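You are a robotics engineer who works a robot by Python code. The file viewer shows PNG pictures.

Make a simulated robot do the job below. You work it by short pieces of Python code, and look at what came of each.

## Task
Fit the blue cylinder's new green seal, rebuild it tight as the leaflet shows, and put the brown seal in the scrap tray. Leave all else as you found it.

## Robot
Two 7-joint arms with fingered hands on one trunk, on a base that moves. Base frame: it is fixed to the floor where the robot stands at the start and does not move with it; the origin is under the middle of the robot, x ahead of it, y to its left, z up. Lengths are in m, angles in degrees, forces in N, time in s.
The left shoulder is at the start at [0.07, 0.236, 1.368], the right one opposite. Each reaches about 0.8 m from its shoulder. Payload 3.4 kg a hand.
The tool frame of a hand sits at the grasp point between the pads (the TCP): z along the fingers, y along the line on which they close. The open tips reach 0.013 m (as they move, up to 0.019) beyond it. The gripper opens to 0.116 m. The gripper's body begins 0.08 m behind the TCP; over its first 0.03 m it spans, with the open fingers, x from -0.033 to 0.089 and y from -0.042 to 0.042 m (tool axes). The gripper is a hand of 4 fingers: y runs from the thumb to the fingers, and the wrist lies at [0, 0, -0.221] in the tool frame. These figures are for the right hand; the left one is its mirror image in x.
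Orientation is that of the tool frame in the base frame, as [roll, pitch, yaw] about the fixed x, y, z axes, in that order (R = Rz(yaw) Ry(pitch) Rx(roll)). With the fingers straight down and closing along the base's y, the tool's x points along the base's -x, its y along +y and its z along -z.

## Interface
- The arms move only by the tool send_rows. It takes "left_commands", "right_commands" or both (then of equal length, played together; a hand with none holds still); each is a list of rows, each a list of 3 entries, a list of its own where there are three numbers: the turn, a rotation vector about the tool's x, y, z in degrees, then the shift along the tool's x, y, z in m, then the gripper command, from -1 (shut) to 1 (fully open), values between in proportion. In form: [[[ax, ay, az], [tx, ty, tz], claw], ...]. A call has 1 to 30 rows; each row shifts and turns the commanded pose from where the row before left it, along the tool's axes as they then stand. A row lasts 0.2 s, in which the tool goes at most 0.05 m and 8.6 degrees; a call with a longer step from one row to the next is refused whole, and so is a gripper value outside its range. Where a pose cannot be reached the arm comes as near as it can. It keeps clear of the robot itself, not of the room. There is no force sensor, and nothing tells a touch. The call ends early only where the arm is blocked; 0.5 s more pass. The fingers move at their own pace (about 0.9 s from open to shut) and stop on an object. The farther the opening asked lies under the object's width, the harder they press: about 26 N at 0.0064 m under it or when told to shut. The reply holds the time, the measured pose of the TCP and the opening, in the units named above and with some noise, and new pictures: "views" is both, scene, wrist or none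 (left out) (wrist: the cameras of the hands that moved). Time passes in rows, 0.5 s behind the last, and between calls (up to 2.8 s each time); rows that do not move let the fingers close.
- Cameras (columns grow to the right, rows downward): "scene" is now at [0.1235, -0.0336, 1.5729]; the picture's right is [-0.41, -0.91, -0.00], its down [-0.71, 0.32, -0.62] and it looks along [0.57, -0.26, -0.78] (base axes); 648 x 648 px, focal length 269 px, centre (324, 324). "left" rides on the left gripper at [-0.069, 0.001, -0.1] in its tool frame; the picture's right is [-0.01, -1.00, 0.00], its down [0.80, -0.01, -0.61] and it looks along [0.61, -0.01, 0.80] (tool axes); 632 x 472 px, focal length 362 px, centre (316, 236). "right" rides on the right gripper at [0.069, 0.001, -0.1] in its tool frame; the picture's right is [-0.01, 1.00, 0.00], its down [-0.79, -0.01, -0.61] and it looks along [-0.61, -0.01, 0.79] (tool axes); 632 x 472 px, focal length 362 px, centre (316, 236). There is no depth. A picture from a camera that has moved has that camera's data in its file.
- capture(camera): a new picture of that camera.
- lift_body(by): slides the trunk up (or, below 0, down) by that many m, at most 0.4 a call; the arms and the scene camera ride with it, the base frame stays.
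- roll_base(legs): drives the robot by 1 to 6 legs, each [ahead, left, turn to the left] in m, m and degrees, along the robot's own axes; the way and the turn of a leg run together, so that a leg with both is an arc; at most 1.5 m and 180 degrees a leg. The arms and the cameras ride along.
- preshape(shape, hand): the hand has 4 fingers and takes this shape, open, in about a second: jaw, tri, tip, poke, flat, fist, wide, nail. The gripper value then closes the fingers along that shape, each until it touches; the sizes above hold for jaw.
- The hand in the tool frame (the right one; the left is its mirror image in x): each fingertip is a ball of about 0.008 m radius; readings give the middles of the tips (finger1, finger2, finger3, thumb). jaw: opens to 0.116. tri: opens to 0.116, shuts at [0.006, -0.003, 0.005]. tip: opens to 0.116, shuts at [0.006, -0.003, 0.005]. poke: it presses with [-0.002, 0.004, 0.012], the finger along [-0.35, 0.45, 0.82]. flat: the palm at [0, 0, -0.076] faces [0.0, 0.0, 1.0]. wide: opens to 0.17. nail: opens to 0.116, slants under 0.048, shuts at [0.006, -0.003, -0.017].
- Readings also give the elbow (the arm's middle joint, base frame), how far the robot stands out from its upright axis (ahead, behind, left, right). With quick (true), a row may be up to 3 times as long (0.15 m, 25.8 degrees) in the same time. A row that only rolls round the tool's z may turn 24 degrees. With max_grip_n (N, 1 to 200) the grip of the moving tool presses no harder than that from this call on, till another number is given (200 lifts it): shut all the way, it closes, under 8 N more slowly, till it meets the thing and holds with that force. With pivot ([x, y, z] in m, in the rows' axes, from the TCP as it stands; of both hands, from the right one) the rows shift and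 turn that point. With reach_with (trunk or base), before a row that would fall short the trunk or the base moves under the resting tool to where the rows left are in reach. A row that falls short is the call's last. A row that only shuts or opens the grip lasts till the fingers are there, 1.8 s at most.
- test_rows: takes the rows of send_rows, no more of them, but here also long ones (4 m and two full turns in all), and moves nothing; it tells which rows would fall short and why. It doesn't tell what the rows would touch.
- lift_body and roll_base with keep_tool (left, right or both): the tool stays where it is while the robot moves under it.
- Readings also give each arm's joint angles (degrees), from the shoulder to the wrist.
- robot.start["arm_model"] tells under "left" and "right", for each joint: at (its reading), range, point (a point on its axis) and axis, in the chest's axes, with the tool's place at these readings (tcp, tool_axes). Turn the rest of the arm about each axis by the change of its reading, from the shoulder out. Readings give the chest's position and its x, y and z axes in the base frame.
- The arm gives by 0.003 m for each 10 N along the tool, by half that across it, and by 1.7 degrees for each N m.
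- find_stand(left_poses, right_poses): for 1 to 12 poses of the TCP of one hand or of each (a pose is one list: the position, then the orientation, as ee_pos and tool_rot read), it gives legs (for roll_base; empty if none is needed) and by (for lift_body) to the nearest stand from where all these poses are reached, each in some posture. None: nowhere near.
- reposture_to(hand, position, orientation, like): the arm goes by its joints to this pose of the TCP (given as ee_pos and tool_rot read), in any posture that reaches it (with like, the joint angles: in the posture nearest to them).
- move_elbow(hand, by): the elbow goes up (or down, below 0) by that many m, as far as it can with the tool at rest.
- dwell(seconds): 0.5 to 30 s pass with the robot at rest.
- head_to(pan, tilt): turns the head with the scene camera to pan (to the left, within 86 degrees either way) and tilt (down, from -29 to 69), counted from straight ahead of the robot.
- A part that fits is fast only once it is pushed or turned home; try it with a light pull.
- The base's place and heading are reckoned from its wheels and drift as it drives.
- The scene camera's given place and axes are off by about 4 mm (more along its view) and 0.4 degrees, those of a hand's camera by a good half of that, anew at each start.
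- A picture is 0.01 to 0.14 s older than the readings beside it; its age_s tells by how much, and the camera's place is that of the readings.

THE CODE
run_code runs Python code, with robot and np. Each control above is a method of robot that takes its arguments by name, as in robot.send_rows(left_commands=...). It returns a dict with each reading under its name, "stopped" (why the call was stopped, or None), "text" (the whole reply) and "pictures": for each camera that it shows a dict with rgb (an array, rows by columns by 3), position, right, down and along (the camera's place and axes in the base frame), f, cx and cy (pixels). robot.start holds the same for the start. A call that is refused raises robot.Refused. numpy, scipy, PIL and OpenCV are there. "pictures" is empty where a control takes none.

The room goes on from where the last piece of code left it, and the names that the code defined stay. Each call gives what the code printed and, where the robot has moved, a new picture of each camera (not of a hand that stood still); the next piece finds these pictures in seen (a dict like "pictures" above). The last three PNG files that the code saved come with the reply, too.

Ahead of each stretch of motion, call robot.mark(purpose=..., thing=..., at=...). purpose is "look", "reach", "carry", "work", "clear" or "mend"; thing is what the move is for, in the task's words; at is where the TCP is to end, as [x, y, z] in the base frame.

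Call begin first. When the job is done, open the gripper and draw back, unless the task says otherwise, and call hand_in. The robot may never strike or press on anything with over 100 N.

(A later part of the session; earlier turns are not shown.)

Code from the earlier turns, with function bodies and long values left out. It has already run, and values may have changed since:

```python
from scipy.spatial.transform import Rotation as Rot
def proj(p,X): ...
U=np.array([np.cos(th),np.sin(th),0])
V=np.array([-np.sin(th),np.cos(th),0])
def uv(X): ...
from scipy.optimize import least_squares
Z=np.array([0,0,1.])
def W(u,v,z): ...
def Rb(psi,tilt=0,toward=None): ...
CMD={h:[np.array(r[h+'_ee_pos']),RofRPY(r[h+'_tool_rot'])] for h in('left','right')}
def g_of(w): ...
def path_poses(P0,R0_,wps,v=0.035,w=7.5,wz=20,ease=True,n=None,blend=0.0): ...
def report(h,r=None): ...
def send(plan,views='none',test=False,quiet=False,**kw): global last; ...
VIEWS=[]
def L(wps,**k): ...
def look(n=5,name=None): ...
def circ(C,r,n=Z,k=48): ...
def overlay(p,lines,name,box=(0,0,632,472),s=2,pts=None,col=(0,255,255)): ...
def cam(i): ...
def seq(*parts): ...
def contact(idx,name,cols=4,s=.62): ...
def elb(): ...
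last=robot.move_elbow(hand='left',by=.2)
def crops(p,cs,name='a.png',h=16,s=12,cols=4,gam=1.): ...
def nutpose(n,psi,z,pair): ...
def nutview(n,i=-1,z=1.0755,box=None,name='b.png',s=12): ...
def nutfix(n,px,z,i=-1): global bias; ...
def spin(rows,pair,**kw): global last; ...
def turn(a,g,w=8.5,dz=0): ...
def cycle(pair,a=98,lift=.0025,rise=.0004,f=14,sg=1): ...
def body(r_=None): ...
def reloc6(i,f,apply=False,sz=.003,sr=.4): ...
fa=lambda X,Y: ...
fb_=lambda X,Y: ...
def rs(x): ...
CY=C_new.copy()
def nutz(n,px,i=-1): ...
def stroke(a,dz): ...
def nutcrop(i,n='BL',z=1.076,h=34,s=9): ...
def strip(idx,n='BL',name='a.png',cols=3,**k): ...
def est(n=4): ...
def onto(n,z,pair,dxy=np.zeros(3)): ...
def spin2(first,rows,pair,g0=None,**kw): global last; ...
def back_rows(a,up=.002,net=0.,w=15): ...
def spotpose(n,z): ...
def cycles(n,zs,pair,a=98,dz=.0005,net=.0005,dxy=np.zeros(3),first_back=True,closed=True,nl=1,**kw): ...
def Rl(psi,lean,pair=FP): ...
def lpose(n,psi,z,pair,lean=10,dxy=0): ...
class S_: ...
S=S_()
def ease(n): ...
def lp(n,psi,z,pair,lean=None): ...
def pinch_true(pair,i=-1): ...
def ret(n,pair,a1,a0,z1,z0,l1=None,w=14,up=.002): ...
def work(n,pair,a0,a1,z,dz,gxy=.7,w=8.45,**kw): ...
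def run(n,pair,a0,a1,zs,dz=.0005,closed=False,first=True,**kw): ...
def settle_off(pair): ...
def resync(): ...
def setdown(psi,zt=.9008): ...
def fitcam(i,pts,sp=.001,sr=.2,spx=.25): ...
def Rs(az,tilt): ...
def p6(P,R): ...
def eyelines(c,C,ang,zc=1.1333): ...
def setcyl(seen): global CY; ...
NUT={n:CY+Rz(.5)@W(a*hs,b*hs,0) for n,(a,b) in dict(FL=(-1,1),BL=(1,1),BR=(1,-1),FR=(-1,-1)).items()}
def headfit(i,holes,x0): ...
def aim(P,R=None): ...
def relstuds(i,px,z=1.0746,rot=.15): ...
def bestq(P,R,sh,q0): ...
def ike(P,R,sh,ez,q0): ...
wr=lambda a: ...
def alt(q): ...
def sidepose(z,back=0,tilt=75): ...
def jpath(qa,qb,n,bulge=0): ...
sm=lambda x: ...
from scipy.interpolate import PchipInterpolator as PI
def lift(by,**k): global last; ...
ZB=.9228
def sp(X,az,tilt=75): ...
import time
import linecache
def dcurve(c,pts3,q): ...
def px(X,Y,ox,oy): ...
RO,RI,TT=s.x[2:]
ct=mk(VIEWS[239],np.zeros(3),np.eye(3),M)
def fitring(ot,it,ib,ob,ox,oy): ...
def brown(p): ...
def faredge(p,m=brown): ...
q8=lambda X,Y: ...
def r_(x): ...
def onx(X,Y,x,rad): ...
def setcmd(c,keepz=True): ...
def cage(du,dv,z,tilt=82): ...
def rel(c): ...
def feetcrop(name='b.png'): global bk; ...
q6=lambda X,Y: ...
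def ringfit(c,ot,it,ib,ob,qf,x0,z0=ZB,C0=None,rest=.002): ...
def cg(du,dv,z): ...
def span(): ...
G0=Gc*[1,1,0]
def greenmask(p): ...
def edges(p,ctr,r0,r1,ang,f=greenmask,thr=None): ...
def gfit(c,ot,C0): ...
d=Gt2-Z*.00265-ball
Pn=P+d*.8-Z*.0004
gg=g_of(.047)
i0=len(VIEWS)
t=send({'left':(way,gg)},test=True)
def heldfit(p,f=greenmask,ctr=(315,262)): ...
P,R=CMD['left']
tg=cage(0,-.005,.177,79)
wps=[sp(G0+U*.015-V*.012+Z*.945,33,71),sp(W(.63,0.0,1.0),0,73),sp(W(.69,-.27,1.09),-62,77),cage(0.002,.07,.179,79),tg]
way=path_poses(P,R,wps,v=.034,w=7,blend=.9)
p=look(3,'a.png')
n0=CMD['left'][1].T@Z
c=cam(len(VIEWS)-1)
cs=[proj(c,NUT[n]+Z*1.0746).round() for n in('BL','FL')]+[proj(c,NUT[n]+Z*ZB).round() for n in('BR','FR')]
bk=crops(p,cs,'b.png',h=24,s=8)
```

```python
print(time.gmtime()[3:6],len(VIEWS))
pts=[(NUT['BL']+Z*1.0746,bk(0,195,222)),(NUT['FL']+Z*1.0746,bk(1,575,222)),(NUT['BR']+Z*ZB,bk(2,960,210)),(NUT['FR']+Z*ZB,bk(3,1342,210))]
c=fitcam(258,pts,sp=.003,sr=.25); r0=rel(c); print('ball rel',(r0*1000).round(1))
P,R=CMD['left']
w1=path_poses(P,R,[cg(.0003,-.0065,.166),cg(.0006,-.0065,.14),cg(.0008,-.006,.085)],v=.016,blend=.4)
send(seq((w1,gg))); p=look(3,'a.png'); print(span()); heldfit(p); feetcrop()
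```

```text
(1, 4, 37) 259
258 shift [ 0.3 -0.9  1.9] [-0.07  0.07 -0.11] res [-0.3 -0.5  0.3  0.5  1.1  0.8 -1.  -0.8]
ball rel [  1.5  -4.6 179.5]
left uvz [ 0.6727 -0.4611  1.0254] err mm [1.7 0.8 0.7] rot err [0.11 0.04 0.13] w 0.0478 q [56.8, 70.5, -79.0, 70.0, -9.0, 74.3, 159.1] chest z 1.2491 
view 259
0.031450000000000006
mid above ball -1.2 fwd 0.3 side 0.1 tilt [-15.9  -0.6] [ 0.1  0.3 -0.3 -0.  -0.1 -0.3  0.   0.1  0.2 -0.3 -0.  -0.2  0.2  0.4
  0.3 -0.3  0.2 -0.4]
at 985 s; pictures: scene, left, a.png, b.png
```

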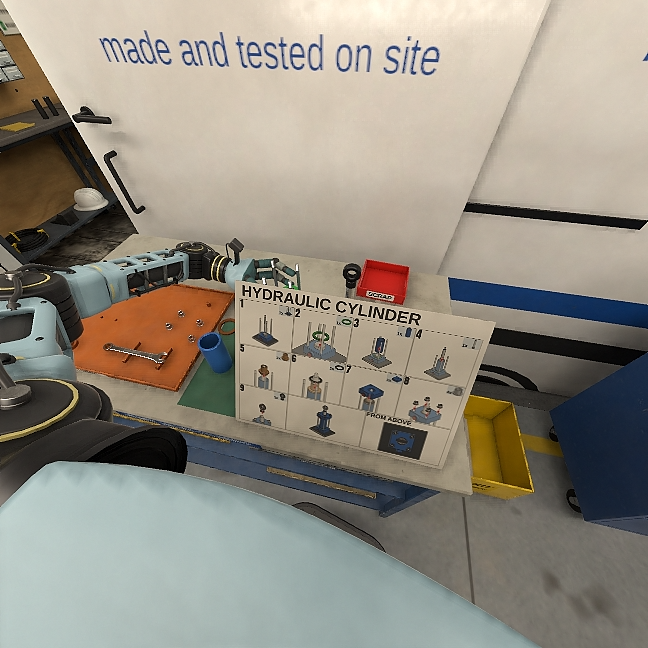

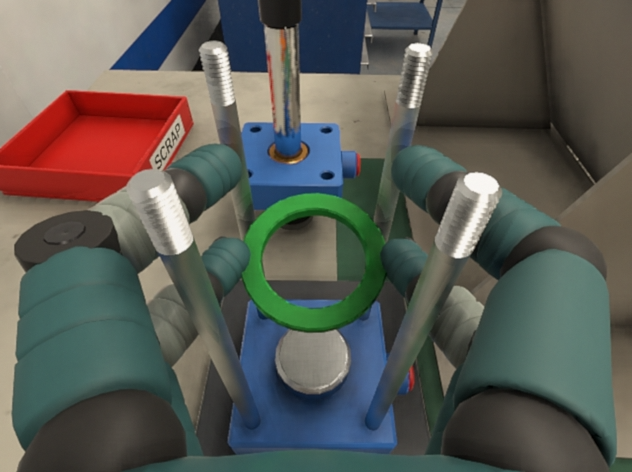

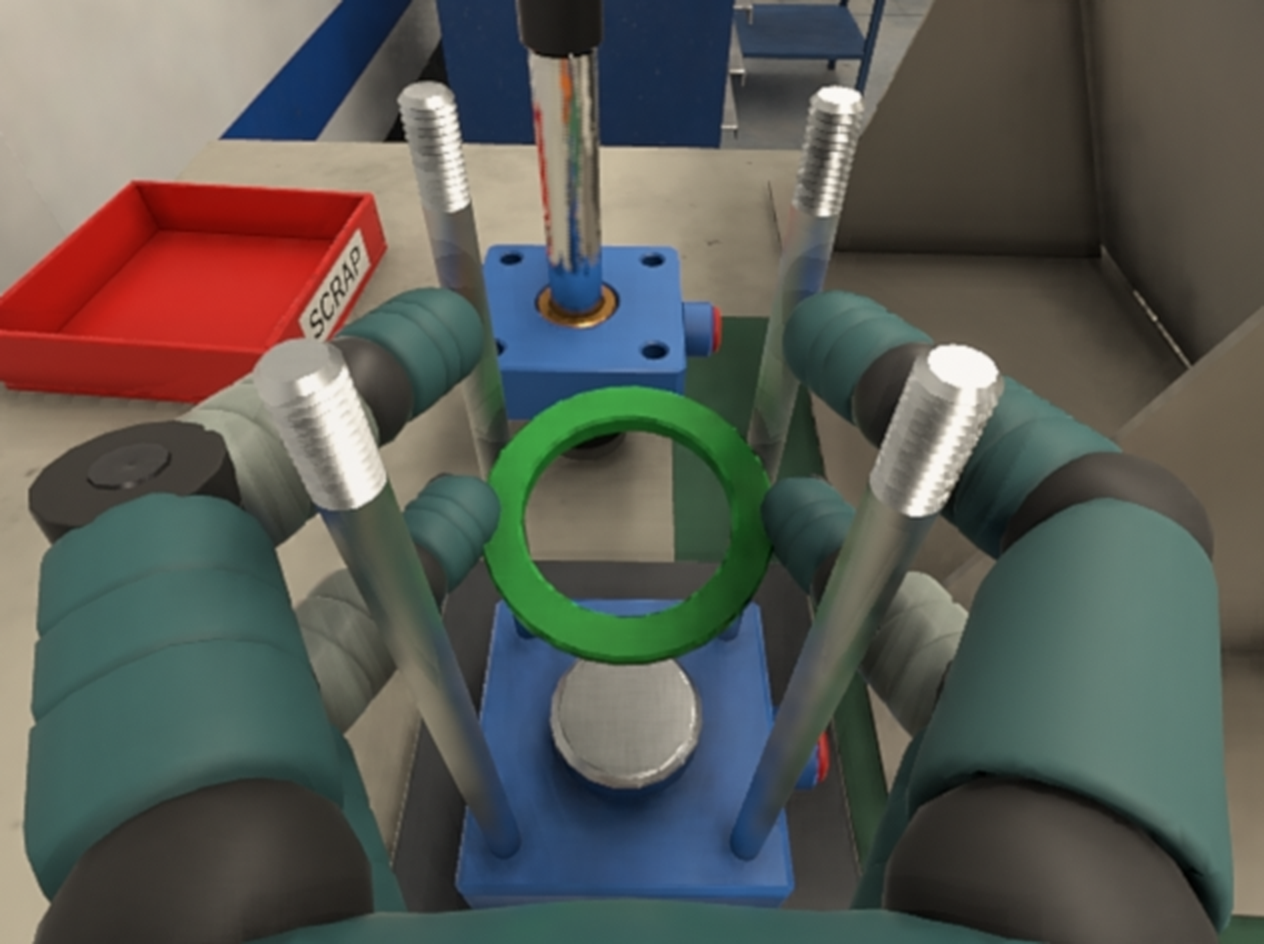

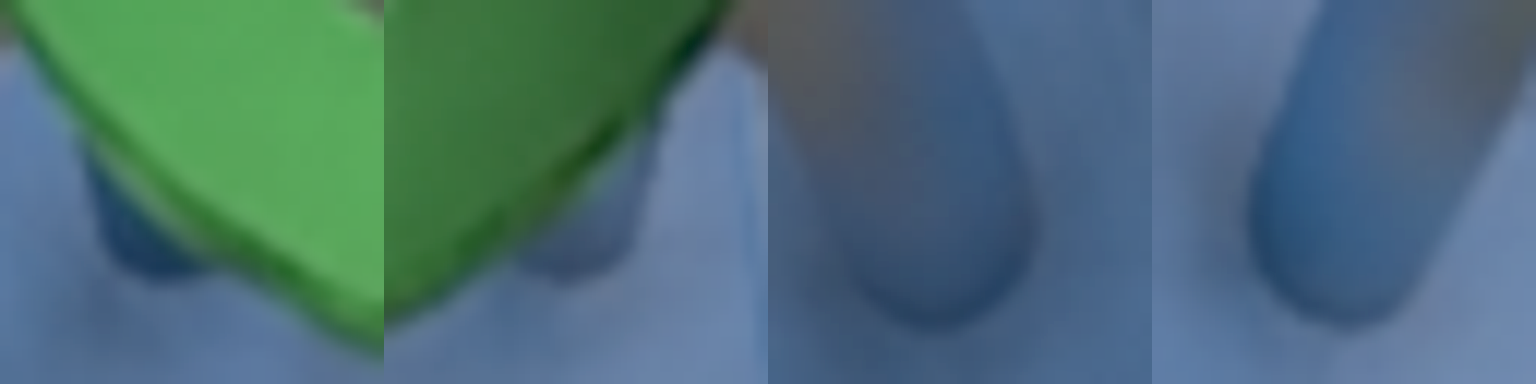

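```python
pts=[(NUT[n]+Z*ZB,bk(k,*q)) for k,(n,q) in enumerate((('BR',(165,232)),('FR',(570,232)),('BL',(937,240)),('FL',(1345,240))))]+[(NUT['BL']+Z*1.0746,(149.5,183)),(NUT['FL']+Z*1.0746,(481.5,184))]
c=fitcam(259,pts,sp=.003,sr=.25,spx=.4); r0=rel(c); print('ball rel',(r0*1000).round(1))
P,R=CMD['left']
w1=path_poses(P,R,[cg(0,-.006,.040),cg(0,.0005,.027),cg(0,.0008,.0235)],v=.013,blend=.4)
send(seq((w1,gg))); p=look(3,'a.png'); print(span()); heldfit(p); feetcrop()
```

```text
259 shift [-0.1 -1.4  2.4] [ 0.12  0.08 -0.36] res [ 2.4  1.3 -3.1 -0.   3.9  0.8 -2.  -1.  -0.7 -1.9  0.3  1.6]
ball rel [ 0.  -6.3 85.2]
left uvz [ 0.6728 -0.4532  0.9639] err mm [2.  1.6 0.8] rot err [0.02 0.09 0.03] w 0.0474 q [51.5, 62.6, -79.7, 57.2, -7.8, 78.7, 151.6] chest z 1.2491 
view 260
0.031450000000000006
mid above ball -1.1 fwd 0.5 side 0.0 tilt [-14.9  -0.9] [-0.4  0.1 -0.1  0.1  0.1  0.2 -0.1 -0.4  0.2 -0.   0.3 -0.2  0.1 -0.1
 -0.2 -0.3  0.3  0.3]
at 987 s; pictures: scene, left, a.png, b.png
```

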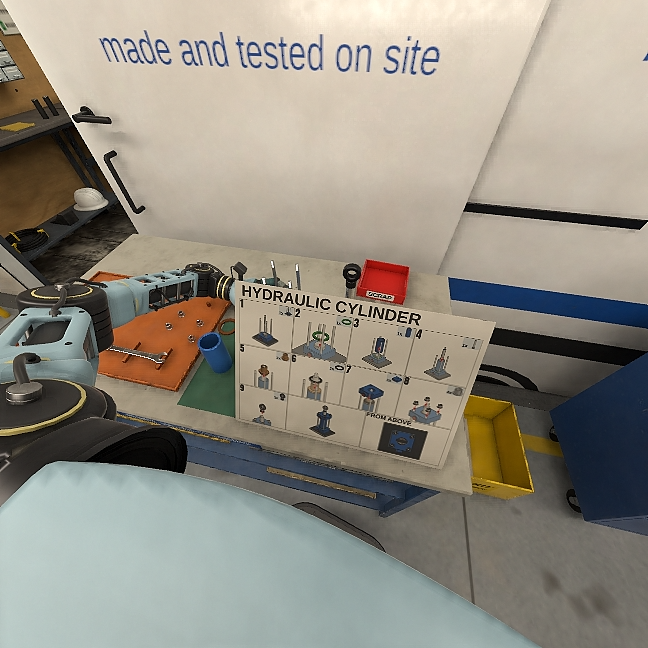

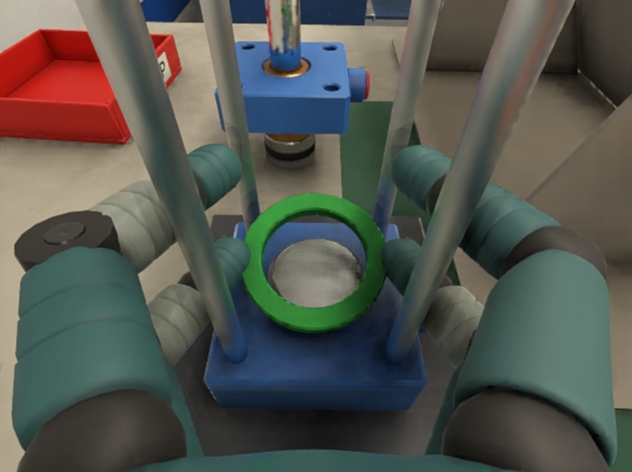

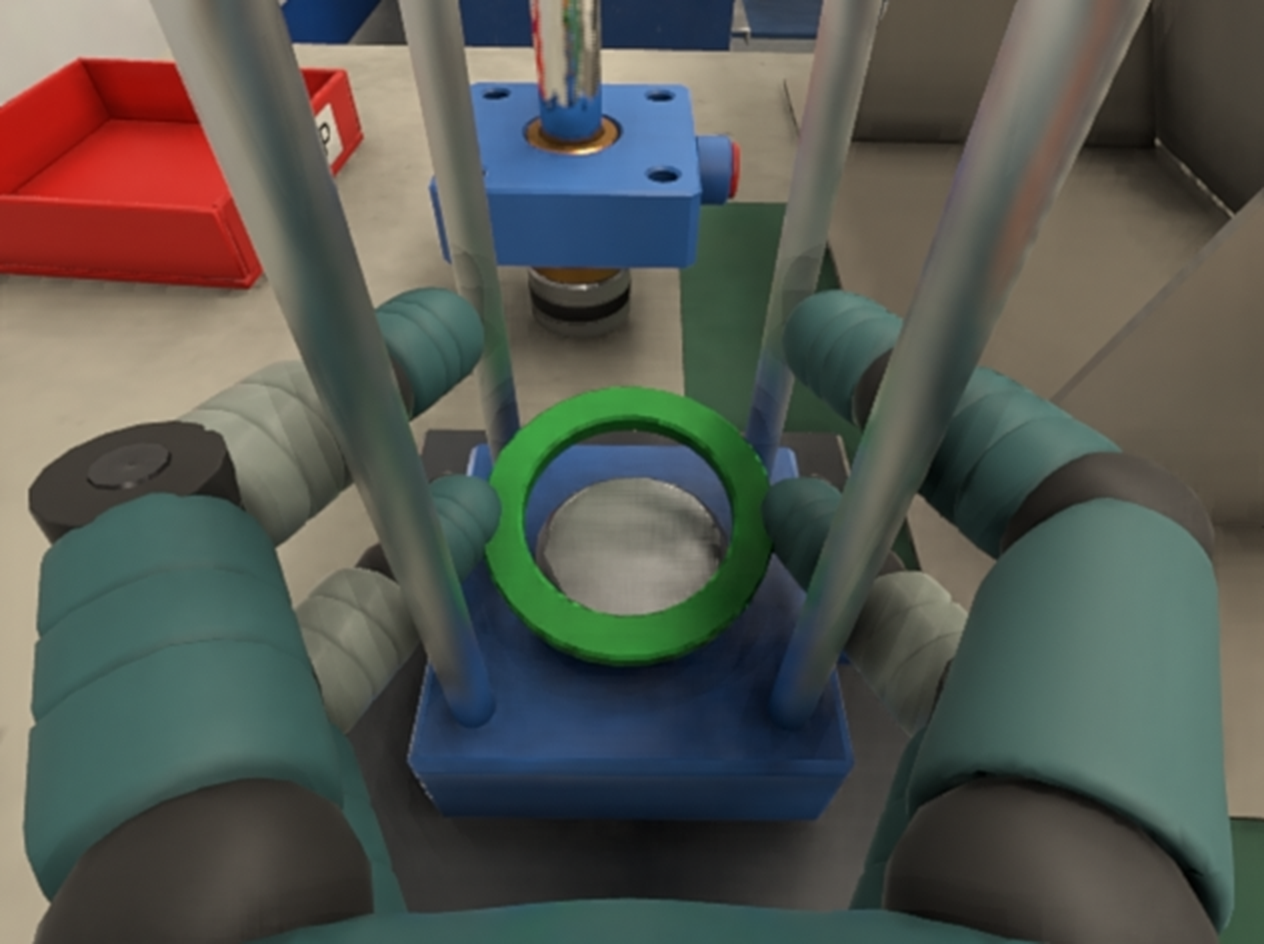

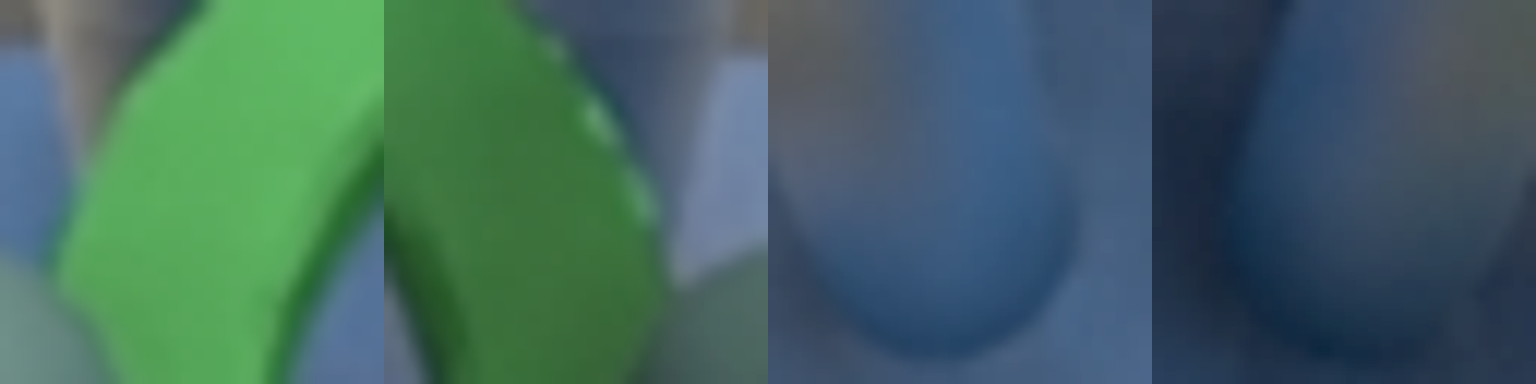

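```python
c=fitcam(260,[(NUT['BL']+Z*ZB,bk(2,940,235)),(NUT['FL']+Z*ZB,bk(3,1365,240))],sp=.002,sr=.15); r0=rel(c); print('ball rel',(r0*1000).round(1))
P,R=CMD['left']
if abs(r0[0])<.002 and abs(r0[1])<.003:
    send(seq(([cg(0,.0012,z) for z in(.020,.0155,.0115,.0092)],gg),([cg(0,.0008,.0088)],gg),([cg(0,.0008,.0088)],g_of(.070)))); p=look(3,'a.png')
```

```text
260 shift [-0.  -2.3 -2.3] [-0.02 -0.   -0.01] res [ 0.2 -0.1 -0.2  0. ]
ball rel [ 1.  -0.1 19.5]
left uvz [ 0.6718 -0.4511  0.9545] err mm [2.  2.9 2.2] rot err [0.11 0.02 0.12] w 0.0684 q [50.6, 61.2, -79.8, 54.9, -7.7, 79.5, 150.3] chest z 1.2491 
view 261
at 990 s; pictures: scene, left, a.png
```

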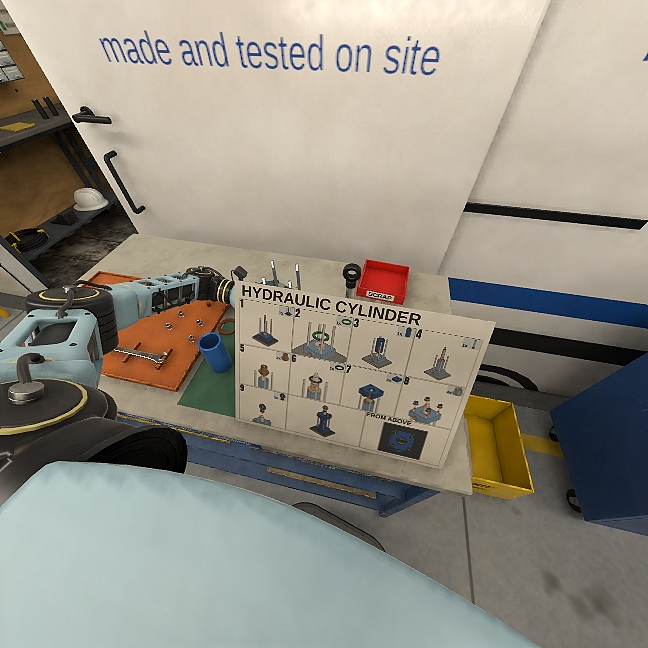

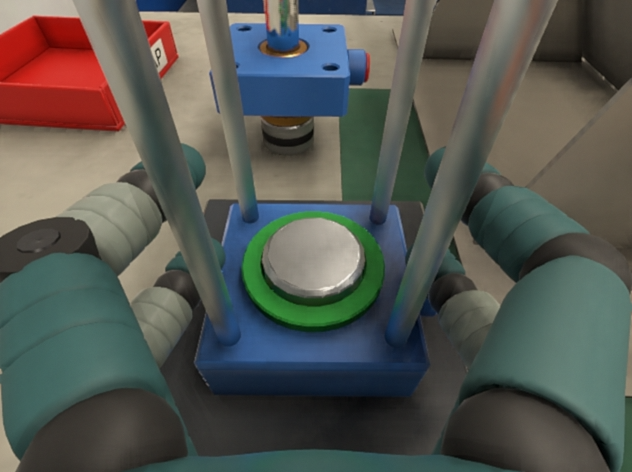

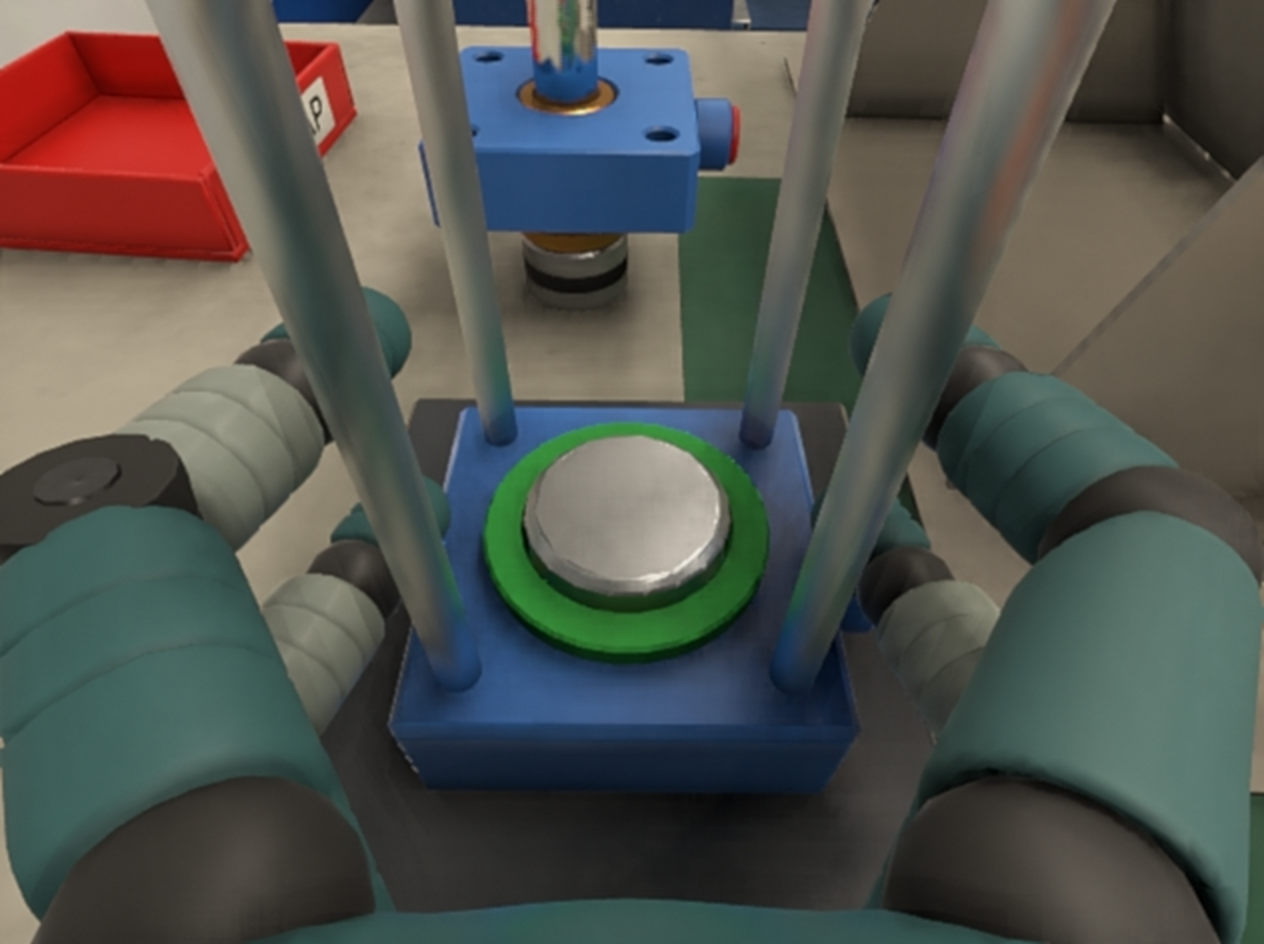

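```python
VIEWS[261]['load']=20; c=fitcam(261,[(NUT[n]+Z*ZB,q) for n,q in dict(BR=(250.2,217),FR=(378.2,218),BL=(229.3,335),FL=(396.7,336.5)).items()],sp=.003,sr=.15)
overlay(VIEWS[261],[proj(c,circ(CY+Z*(ZB+.0053),RO)),proj(c,circ(CY+Z*(ZB),RO))[24:]],'a.png',(226,196,406,346),6)
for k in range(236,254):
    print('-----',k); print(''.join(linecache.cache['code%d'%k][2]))
```

```text
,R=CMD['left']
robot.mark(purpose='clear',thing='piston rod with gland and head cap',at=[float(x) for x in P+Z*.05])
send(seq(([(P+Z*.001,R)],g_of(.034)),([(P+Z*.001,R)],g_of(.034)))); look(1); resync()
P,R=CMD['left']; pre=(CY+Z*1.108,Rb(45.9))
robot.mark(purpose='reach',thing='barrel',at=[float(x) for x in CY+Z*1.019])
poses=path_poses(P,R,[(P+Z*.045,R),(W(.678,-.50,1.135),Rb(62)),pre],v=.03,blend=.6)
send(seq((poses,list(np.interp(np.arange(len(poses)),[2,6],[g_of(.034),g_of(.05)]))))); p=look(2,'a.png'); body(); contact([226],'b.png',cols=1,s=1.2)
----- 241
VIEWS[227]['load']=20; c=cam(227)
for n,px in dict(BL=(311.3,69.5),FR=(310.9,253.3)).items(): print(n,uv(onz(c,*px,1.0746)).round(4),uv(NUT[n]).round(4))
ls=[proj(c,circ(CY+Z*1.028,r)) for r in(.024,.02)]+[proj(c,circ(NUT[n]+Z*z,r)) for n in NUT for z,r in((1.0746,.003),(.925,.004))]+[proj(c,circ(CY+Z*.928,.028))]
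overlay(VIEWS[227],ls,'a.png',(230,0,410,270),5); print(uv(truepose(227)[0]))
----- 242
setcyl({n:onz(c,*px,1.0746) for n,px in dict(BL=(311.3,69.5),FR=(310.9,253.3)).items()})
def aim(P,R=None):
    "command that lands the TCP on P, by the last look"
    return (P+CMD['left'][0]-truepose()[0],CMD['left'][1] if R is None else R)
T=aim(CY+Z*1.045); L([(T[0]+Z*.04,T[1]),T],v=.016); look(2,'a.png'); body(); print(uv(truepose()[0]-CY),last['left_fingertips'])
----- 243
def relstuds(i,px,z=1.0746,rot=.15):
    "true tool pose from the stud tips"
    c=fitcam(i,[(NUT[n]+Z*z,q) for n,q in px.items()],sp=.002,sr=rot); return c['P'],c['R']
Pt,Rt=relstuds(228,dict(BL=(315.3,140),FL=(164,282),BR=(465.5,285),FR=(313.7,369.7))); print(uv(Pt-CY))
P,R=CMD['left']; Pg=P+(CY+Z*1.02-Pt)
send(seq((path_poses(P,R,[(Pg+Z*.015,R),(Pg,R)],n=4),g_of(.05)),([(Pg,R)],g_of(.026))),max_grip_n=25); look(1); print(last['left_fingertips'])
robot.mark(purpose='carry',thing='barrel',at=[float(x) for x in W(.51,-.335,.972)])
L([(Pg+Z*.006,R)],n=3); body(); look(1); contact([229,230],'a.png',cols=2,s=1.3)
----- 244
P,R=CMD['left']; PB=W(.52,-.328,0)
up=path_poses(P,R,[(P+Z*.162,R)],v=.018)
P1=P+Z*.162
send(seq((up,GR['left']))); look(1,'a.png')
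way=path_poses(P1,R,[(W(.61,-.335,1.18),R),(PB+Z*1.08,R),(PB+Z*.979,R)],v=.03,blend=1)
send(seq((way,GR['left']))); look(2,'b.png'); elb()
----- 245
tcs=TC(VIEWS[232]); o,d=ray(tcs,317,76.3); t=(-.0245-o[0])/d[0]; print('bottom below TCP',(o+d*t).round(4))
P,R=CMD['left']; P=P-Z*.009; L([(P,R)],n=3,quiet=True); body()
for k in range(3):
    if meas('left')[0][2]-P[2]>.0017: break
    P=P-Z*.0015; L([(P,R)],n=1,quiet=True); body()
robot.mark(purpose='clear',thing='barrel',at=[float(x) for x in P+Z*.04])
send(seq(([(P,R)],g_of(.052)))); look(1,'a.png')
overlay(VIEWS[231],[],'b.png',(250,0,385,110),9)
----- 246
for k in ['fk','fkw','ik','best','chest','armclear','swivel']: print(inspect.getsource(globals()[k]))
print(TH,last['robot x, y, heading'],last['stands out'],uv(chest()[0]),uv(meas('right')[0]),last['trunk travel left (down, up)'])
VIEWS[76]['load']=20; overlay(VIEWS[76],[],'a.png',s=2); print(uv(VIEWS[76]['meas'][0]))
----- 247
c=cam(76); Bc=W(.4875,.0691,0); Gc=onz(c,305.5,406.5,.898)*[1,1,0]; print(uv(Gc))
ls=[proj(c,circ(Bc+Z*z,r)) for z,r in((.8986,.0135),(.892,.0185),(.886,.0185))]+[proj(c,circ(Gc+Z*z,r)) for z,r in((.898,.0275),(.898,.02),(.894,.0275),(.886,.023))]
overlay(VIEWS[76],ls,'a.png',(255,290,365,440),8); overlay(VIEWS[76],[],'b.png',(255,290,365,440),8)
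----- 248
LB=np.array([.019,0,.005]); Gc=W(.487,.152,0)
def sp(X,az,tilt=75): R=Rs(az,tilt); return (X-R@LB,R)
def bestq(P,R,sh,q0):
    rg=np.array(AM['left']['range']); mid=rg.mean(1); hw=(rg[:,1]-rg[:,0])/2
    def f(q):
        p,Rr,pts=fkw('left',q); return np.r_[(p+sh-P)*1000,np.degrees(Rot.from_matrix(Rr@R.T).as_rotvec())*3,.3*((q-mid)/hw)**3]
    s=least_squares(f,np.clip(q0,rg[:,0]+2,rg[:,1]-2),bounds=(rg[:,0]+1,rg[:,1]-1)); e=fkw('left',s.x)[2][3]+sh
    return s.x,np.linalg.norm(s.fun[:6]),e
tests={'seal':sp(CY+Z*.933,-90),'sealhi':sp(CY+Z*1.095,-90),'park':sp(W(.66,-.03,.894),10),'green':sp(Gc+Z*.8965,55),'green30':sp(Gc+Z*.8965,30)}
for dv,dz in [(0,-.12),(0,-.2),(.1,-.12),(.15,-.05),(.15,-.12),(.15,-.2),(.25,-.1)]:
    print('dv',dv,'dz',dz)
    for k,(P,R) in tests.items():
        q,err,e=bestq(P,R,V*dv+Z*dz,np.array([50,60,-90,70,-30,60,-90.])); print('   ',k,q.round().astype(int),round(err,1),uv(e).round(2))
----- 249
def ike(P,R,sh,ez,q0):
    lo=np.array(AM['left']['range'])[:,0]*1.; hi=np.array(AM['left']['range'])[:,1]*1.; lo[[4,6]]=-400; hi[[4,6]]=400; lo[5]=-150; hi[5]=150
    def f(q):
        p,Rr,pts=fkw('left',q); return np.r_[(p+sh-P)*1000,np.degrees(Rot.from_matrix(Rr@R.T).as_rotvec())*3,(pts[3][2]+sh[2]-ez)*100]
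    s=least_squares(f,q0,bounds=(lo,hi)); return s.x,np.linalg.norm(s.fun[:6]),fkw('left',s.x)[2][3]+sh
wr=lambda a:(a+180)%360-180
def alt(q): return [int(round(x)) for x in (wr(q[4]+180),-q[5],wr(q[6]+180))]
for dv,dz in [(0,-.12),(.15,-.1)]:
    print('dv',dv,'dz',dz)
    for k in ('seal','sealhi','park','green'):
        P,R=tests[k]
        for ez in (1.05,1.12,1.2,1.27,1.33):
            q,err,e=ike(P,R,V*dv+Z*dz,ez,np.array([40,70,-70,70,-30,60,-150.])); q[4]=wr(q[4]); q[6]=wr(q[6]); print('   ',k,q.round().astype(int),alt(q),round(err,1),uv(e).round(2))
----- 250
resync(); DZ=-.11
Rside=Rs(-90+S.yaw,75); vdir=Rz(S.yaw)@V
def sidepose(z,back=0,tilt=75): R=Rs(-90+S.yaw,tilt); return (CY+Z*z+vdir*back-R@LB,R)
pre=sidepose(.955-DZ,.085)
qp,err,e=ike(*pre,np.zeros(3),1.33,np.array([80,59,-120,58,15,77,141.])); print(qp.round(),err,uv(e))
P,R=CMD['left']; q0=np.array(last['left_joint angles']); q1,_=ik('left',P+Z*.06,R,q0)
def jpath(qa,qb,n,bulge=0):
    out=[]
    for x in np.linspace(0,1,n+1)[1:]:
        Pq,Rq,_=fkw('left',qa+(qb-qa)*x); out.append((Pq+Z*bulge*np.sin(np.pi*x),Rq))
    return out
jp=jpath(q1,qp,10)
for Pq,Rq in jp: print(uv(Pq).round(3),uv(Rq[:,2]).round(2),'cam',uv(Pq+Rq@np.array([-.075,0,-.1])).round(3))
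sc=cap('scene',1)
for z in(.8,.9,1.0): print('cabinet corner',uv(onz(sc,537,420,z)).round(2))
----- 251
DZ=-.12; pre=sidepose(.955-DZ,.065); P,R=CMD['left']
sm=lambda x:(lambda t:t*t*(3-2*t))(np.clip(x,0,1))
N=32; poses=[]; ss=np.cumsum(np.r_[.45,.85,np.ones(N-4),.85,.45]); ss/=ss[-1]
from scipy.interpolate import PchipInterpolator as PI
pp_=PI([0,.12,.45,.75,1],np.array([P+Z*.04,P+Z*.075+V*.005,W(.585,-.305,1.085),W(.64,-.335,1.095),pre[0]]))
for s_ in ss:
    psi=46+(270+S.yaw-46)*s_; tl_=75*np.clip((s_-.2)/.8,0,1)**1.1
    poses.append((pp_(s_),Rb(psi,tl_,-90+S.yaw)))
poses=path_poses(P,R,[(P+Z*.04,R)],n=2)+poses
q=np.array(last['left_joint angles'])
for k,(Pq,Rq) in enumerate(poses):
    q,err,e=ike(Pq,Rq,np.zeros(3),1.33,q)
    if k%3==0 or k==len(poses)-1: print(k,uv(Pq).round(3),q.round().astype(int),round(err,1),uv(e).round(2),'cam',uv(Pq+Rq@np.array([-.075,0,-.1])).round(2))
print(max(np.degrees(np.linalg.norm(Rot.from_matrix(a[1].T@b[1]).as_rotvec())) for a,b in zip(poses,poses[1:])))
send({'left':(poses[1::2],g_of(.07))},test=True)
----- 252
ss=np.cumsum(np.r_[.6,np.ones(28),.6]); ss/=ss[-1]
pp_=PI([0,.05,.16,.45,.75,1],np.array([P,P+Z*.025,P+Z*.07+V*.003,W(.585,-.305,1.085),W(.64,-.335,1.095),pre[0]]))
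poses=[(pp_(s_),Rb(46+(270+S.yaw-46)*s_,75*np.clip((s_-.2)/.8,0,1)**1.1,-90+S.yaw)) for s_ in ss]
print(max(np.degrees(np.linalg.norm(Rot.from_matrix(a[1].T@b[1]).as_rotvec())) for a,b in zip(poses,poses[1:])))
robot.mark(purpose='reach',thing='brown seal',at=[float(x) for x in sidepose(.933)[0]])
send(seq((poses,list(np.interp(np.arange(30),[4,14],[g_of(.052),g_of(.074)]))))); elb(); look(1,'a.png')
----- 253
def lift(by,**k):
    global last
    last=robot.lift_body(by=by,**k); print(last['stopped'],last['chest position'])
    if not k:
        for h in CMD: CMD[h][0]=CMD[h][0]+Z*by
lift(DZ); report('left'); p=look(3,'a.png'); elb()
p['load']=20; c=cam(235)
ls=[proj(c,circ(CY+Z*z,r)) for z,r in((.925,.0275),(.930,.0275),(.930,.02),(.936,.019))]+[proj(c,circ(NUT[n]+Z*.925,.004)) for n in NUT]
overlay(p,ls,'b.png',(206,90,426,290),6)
at 990 s; pictures: a.png
```

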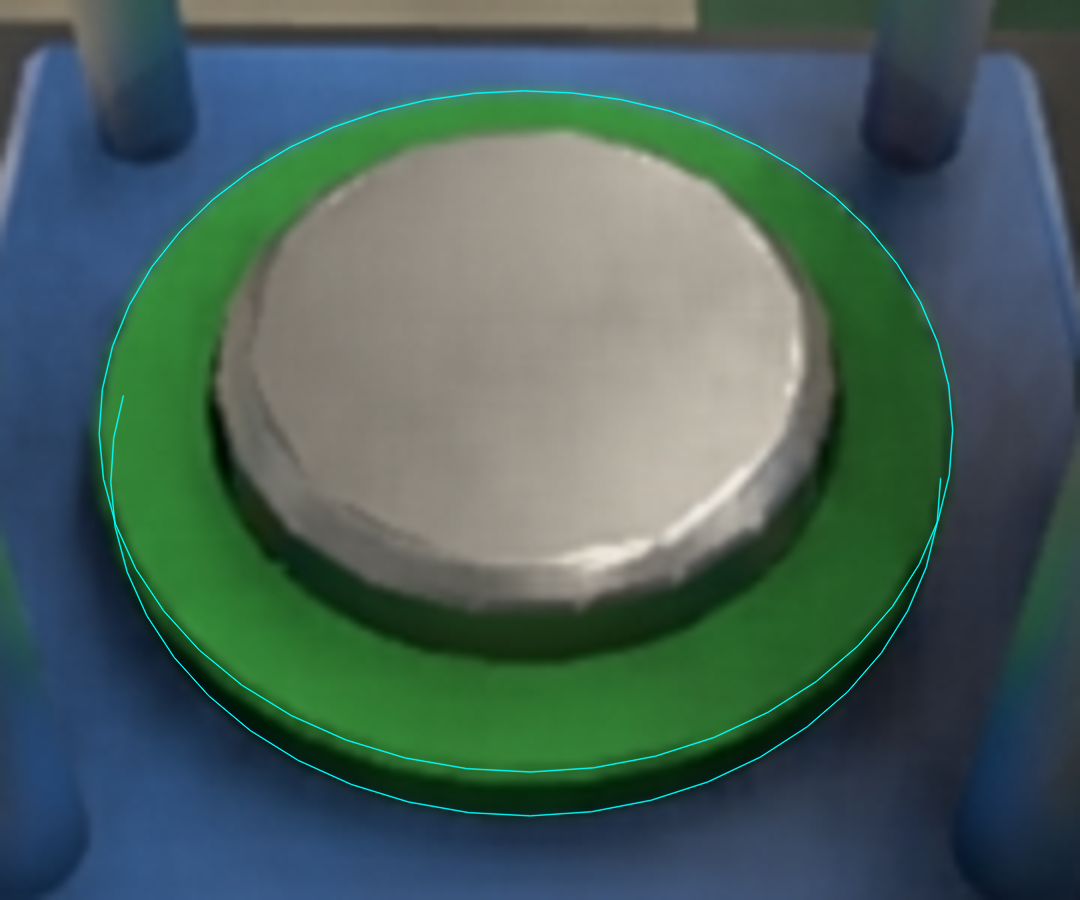

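```python
print(VIEWS[232]['q'],VIEWS[233]['q'],uv(VIEWS[233]['meas'][0]))
P,R=CMD['left']; out=cg(0,.07,.035)
robot.mark(purpose='clear',thing='green seal',at=[float(x) for x in out[0]+Z*.12])
send(seq((path_poses(P,R,[cg(0,.002,.014),cg(0,.04,.02),out],v=.022,blend=.5),g_of(.076))))
lift(.12); report('left')
PB=W(.5186,-.3306,0); P,R=CMD['left']
ss=np.cumsum(np.r_[.6,np.ones(28),.6]); ss/=ss[-1]
pp_=PI([0,.25,.58,1],np.array([P,W(.64,-.335,1.10),W(.585,-.305,1.09),PB+Z*1.04]))
poses=[(pp_(s_),Rb(45.9+(270+S.yaw-45.9)*(1-s_),79*np.clip((.8-s_)/.8,0,1)**1.1,-90+S.yaw)) for s_ in ss]
print(max(np.degrees(np.linalg.norm(Rot.from_matrix(a[1].T@b[1]).as_rotvec())) for a,b in zip([(P,R)]+poses,poses)))
t=send({'left':(poses,g_of(.06))},test=True)
```

```text
[67.6, 92.2, -100.1, 119.1, -106.6, 61.6, -0.6] [66.3, 90.6, -100.9, 117.1, -107.4, 59.4, -0.4] [ 0.5186 -0.3306  0.9665]
left uvz [ 0.6681 -0.3802  0.9689] err mm [0.2 3.7 1.1] rot err [0.11 0.04 0.13] w 0.0753 q [51.6, 61.7, -79.1, 42.2, -8.4, 92.7, 150.0] chest z 1.2491 
None [-0.0283, -0.6622, 1.3658]
left uvz [ 0.6678 -0.3821  1.0891] err mm [-0.1  1.8  1.3] rot err [0.11 0.04 0.03] w 0.0753 q [54.4, 62.3, -84.5, 42.7, -5.2, 92.6, 149.0] chest z 1.3658 
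8.54164735782348
every row is in reach
left fingertips at the last pose, as now bent (base frame): [[0.423, -0.385, 1.037], [0.392, -0.407, 1.037], [0.442, -0.483, 1.038], [0.474, -0.462, 1.037]]
at 993 s; pictures: scene, right, left
```

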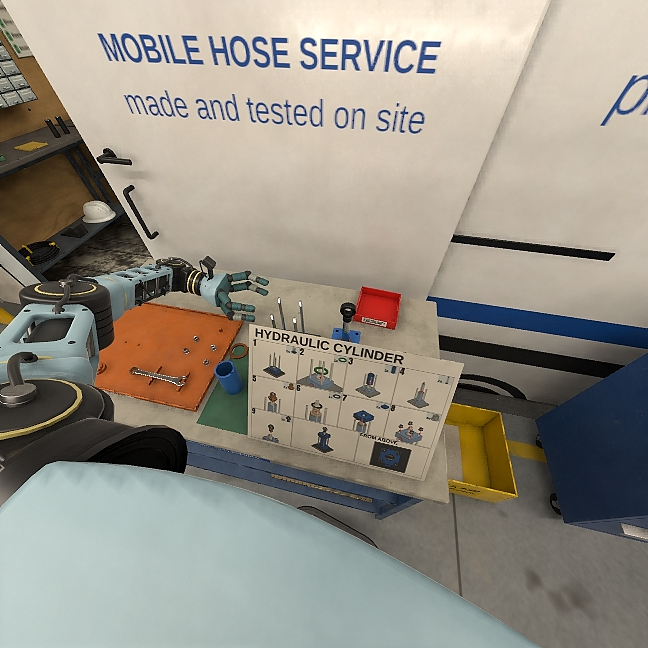

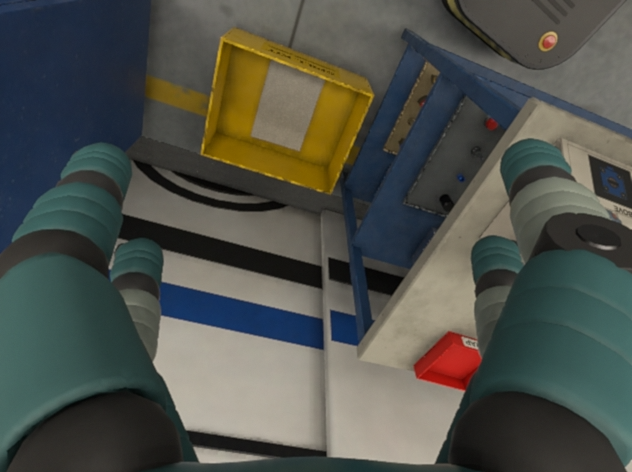

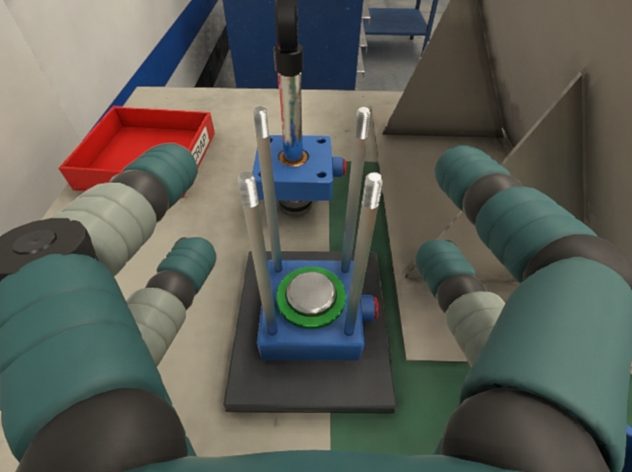

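```python
robot.mark(purpose='reach',thing='barrel',at=[float(x) for x in PB+Z*.970])
send(seq((poses,list(np.interp(np.arange(30),[12,22],[g_of(.076),g_of(.052)]))))); elb(); p=look(3,'a.png')
p['load']=20; c=cam(len(VIEWS)-1); overlay(p,[proj(c,circ(PB+Z*.979,r)) for r in(.0245,.02)],'b.png',(216,60,416,260),5)
```

```text
left uvz [ 0.5179 -0.3296  1.0415] err mm [-0.7  1.   1.5] rot err [0.44 0.05 0.13] w 0.0523 q [57.5, 98.3, -80.0, 124.9, -99.7, 69.7, -2.7] chest z 1.3658 
elbow [ 0.288 -0.167  1.377] wrist [ 0.518 -0.331  1.262] forearm-leaflet 0.149
view 262
at 1000 s; pictures: scene, left, a.png, b.png
```

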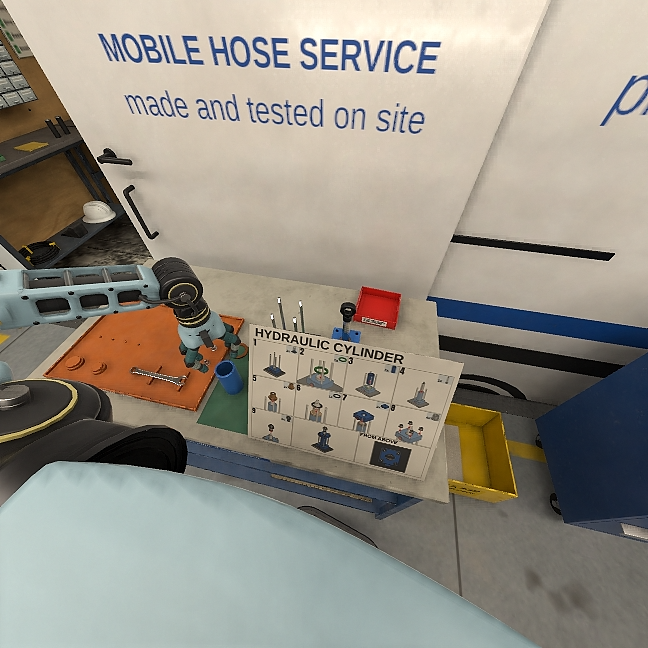

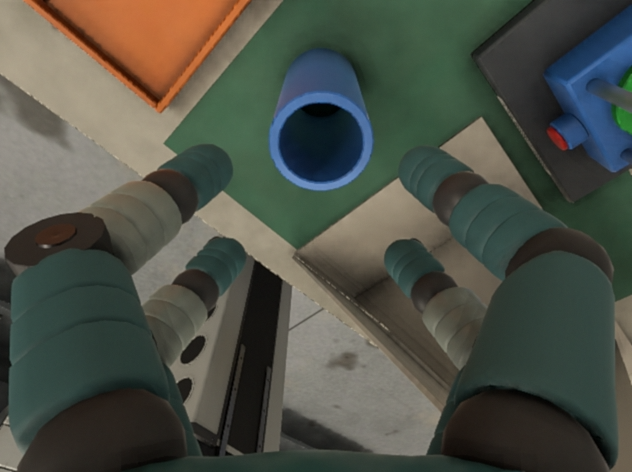

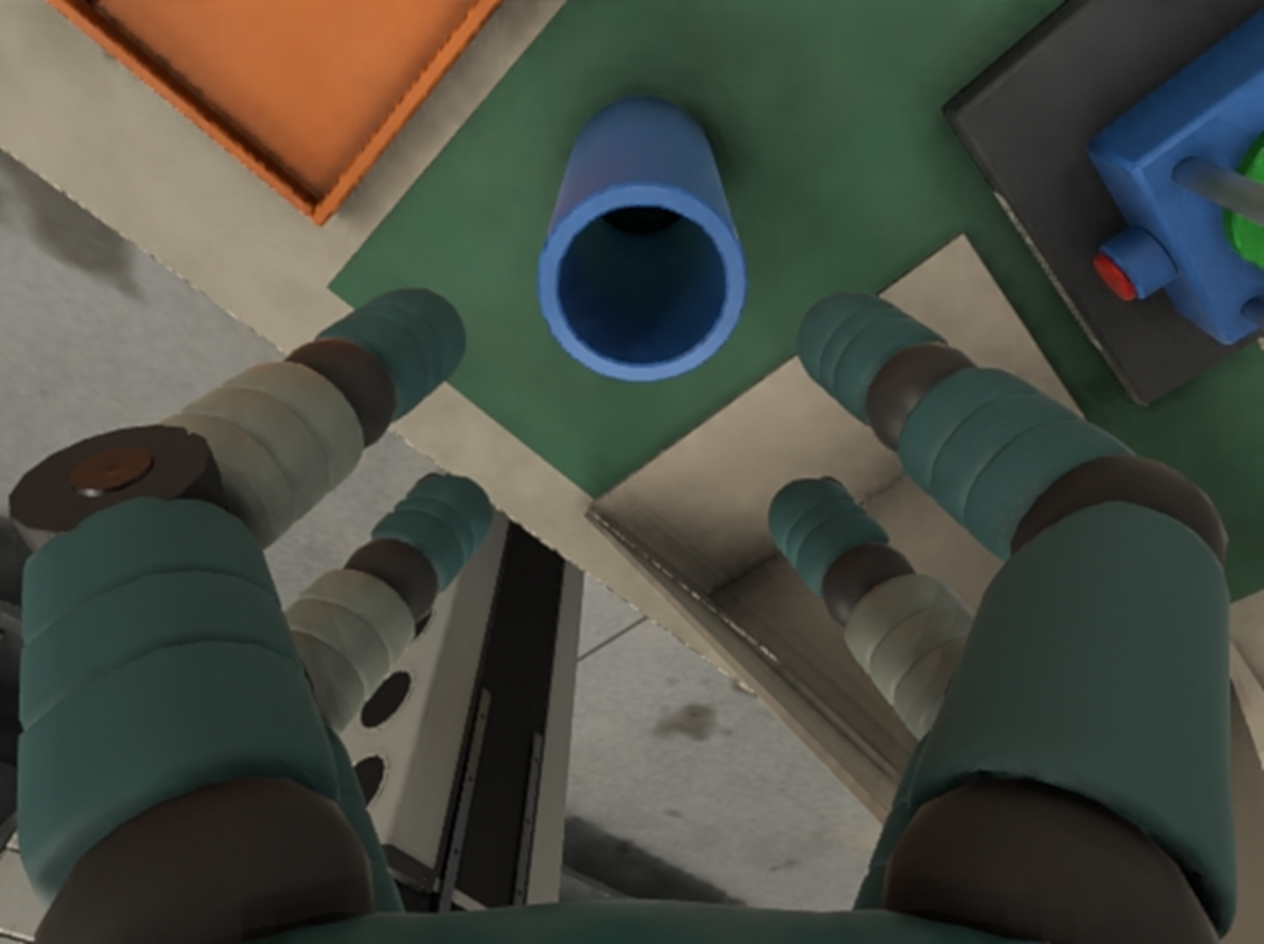

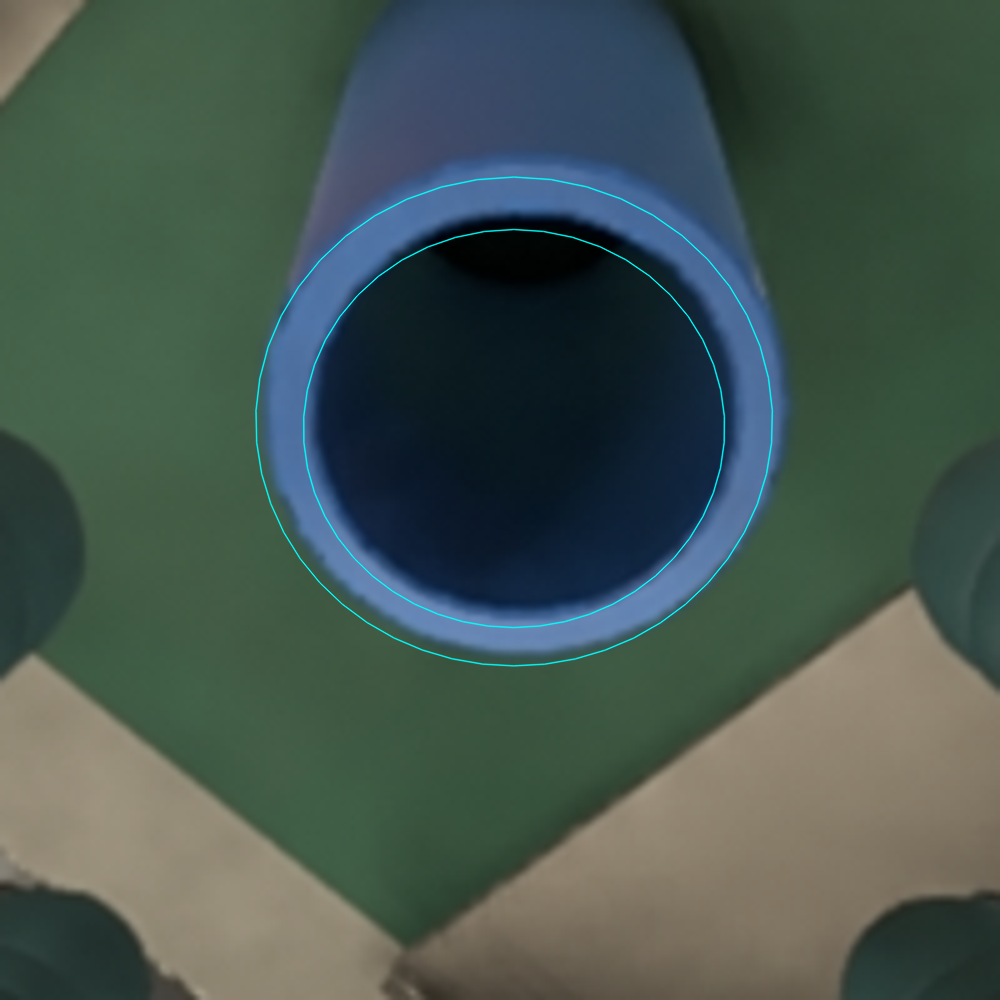

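```python
qb=lambda X,Y:np.array([216+X/5,60+Y/5])
s=least_squares(lambda x:[dcurve(c,circ(x,.02,Z,k=96),qb(*q)) for q in((316,411),(738,411),(527,213),(527,609))]+[(x[2]-.979)/.002],PB+Z*.979,x_scale=1e-3); Bt=s.x; print(uv(Bt),s.fun.round(1))
resync(); P,R=CMD['left']; R=Rb(45.9); Pg=P+(Bt-c['P'])*[1,1,0]; Pg[2]=.9698
send(seq((path_poses(P,CMD['left'][1],[(Pg+Z*.03,R),(Pg,R)],v=.016,blend=.4),g_of(.052)),([(Pg,R)],g_of(.026))),max_grip_n=25); look(1); print(last['left_fingertips'])
robot.mark(purpose='carry',thing='barrel',at=[float(x) for x in CY+Z*1.02])
L([(Pg+Z*.012,R)],n=3); body(); look(2); contact([230,232,263,264],'a.png',cols=2,s=1.2)
```

```text
[ 0.5204 -0.3305  0.9781] [-0.  -0.   0.4  0.5 -0.4]
resync [-0.2  1.7  2.4] [ 0.5   0.06 -0.  ]
left uvz [ 0.523  -0.3295  0.9697] err mm [ 2.4  0.8 -0.1] rot err [-0.16  0.25  0.13] w 0.0338 q [50.9, 90.8, -85.1, 116.9, -106.5, 59.7, -0.9] chest z 1.3658 
view 263
[[-0.0187, 0.0223, 0.0049], [0.0187, 0.0232, 0.0042], [0.0195, -0.0237, 0.0038], [-0.0182, -0.0214, 0.0024]]
left uvz [ 0.5215 -0.3304  0.9815] err mm [ 1.  -0.1 -0.3] rot err [-0.03  0.22  0.13] w 0.0328 q [51.6, 92.2, -84.0, 118.7, -105.6, 61.2, -0.9] chest z 1.3652 
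1003.7 err [ 1.  -0.1 -0.3] chest [ 0.1174 -0.6498  1.3652] [-0.0331, -0.6636, -24.9] tilt [2.9 0.1]
view 264
at 1004 s; pictures: scene, left, a.png
```

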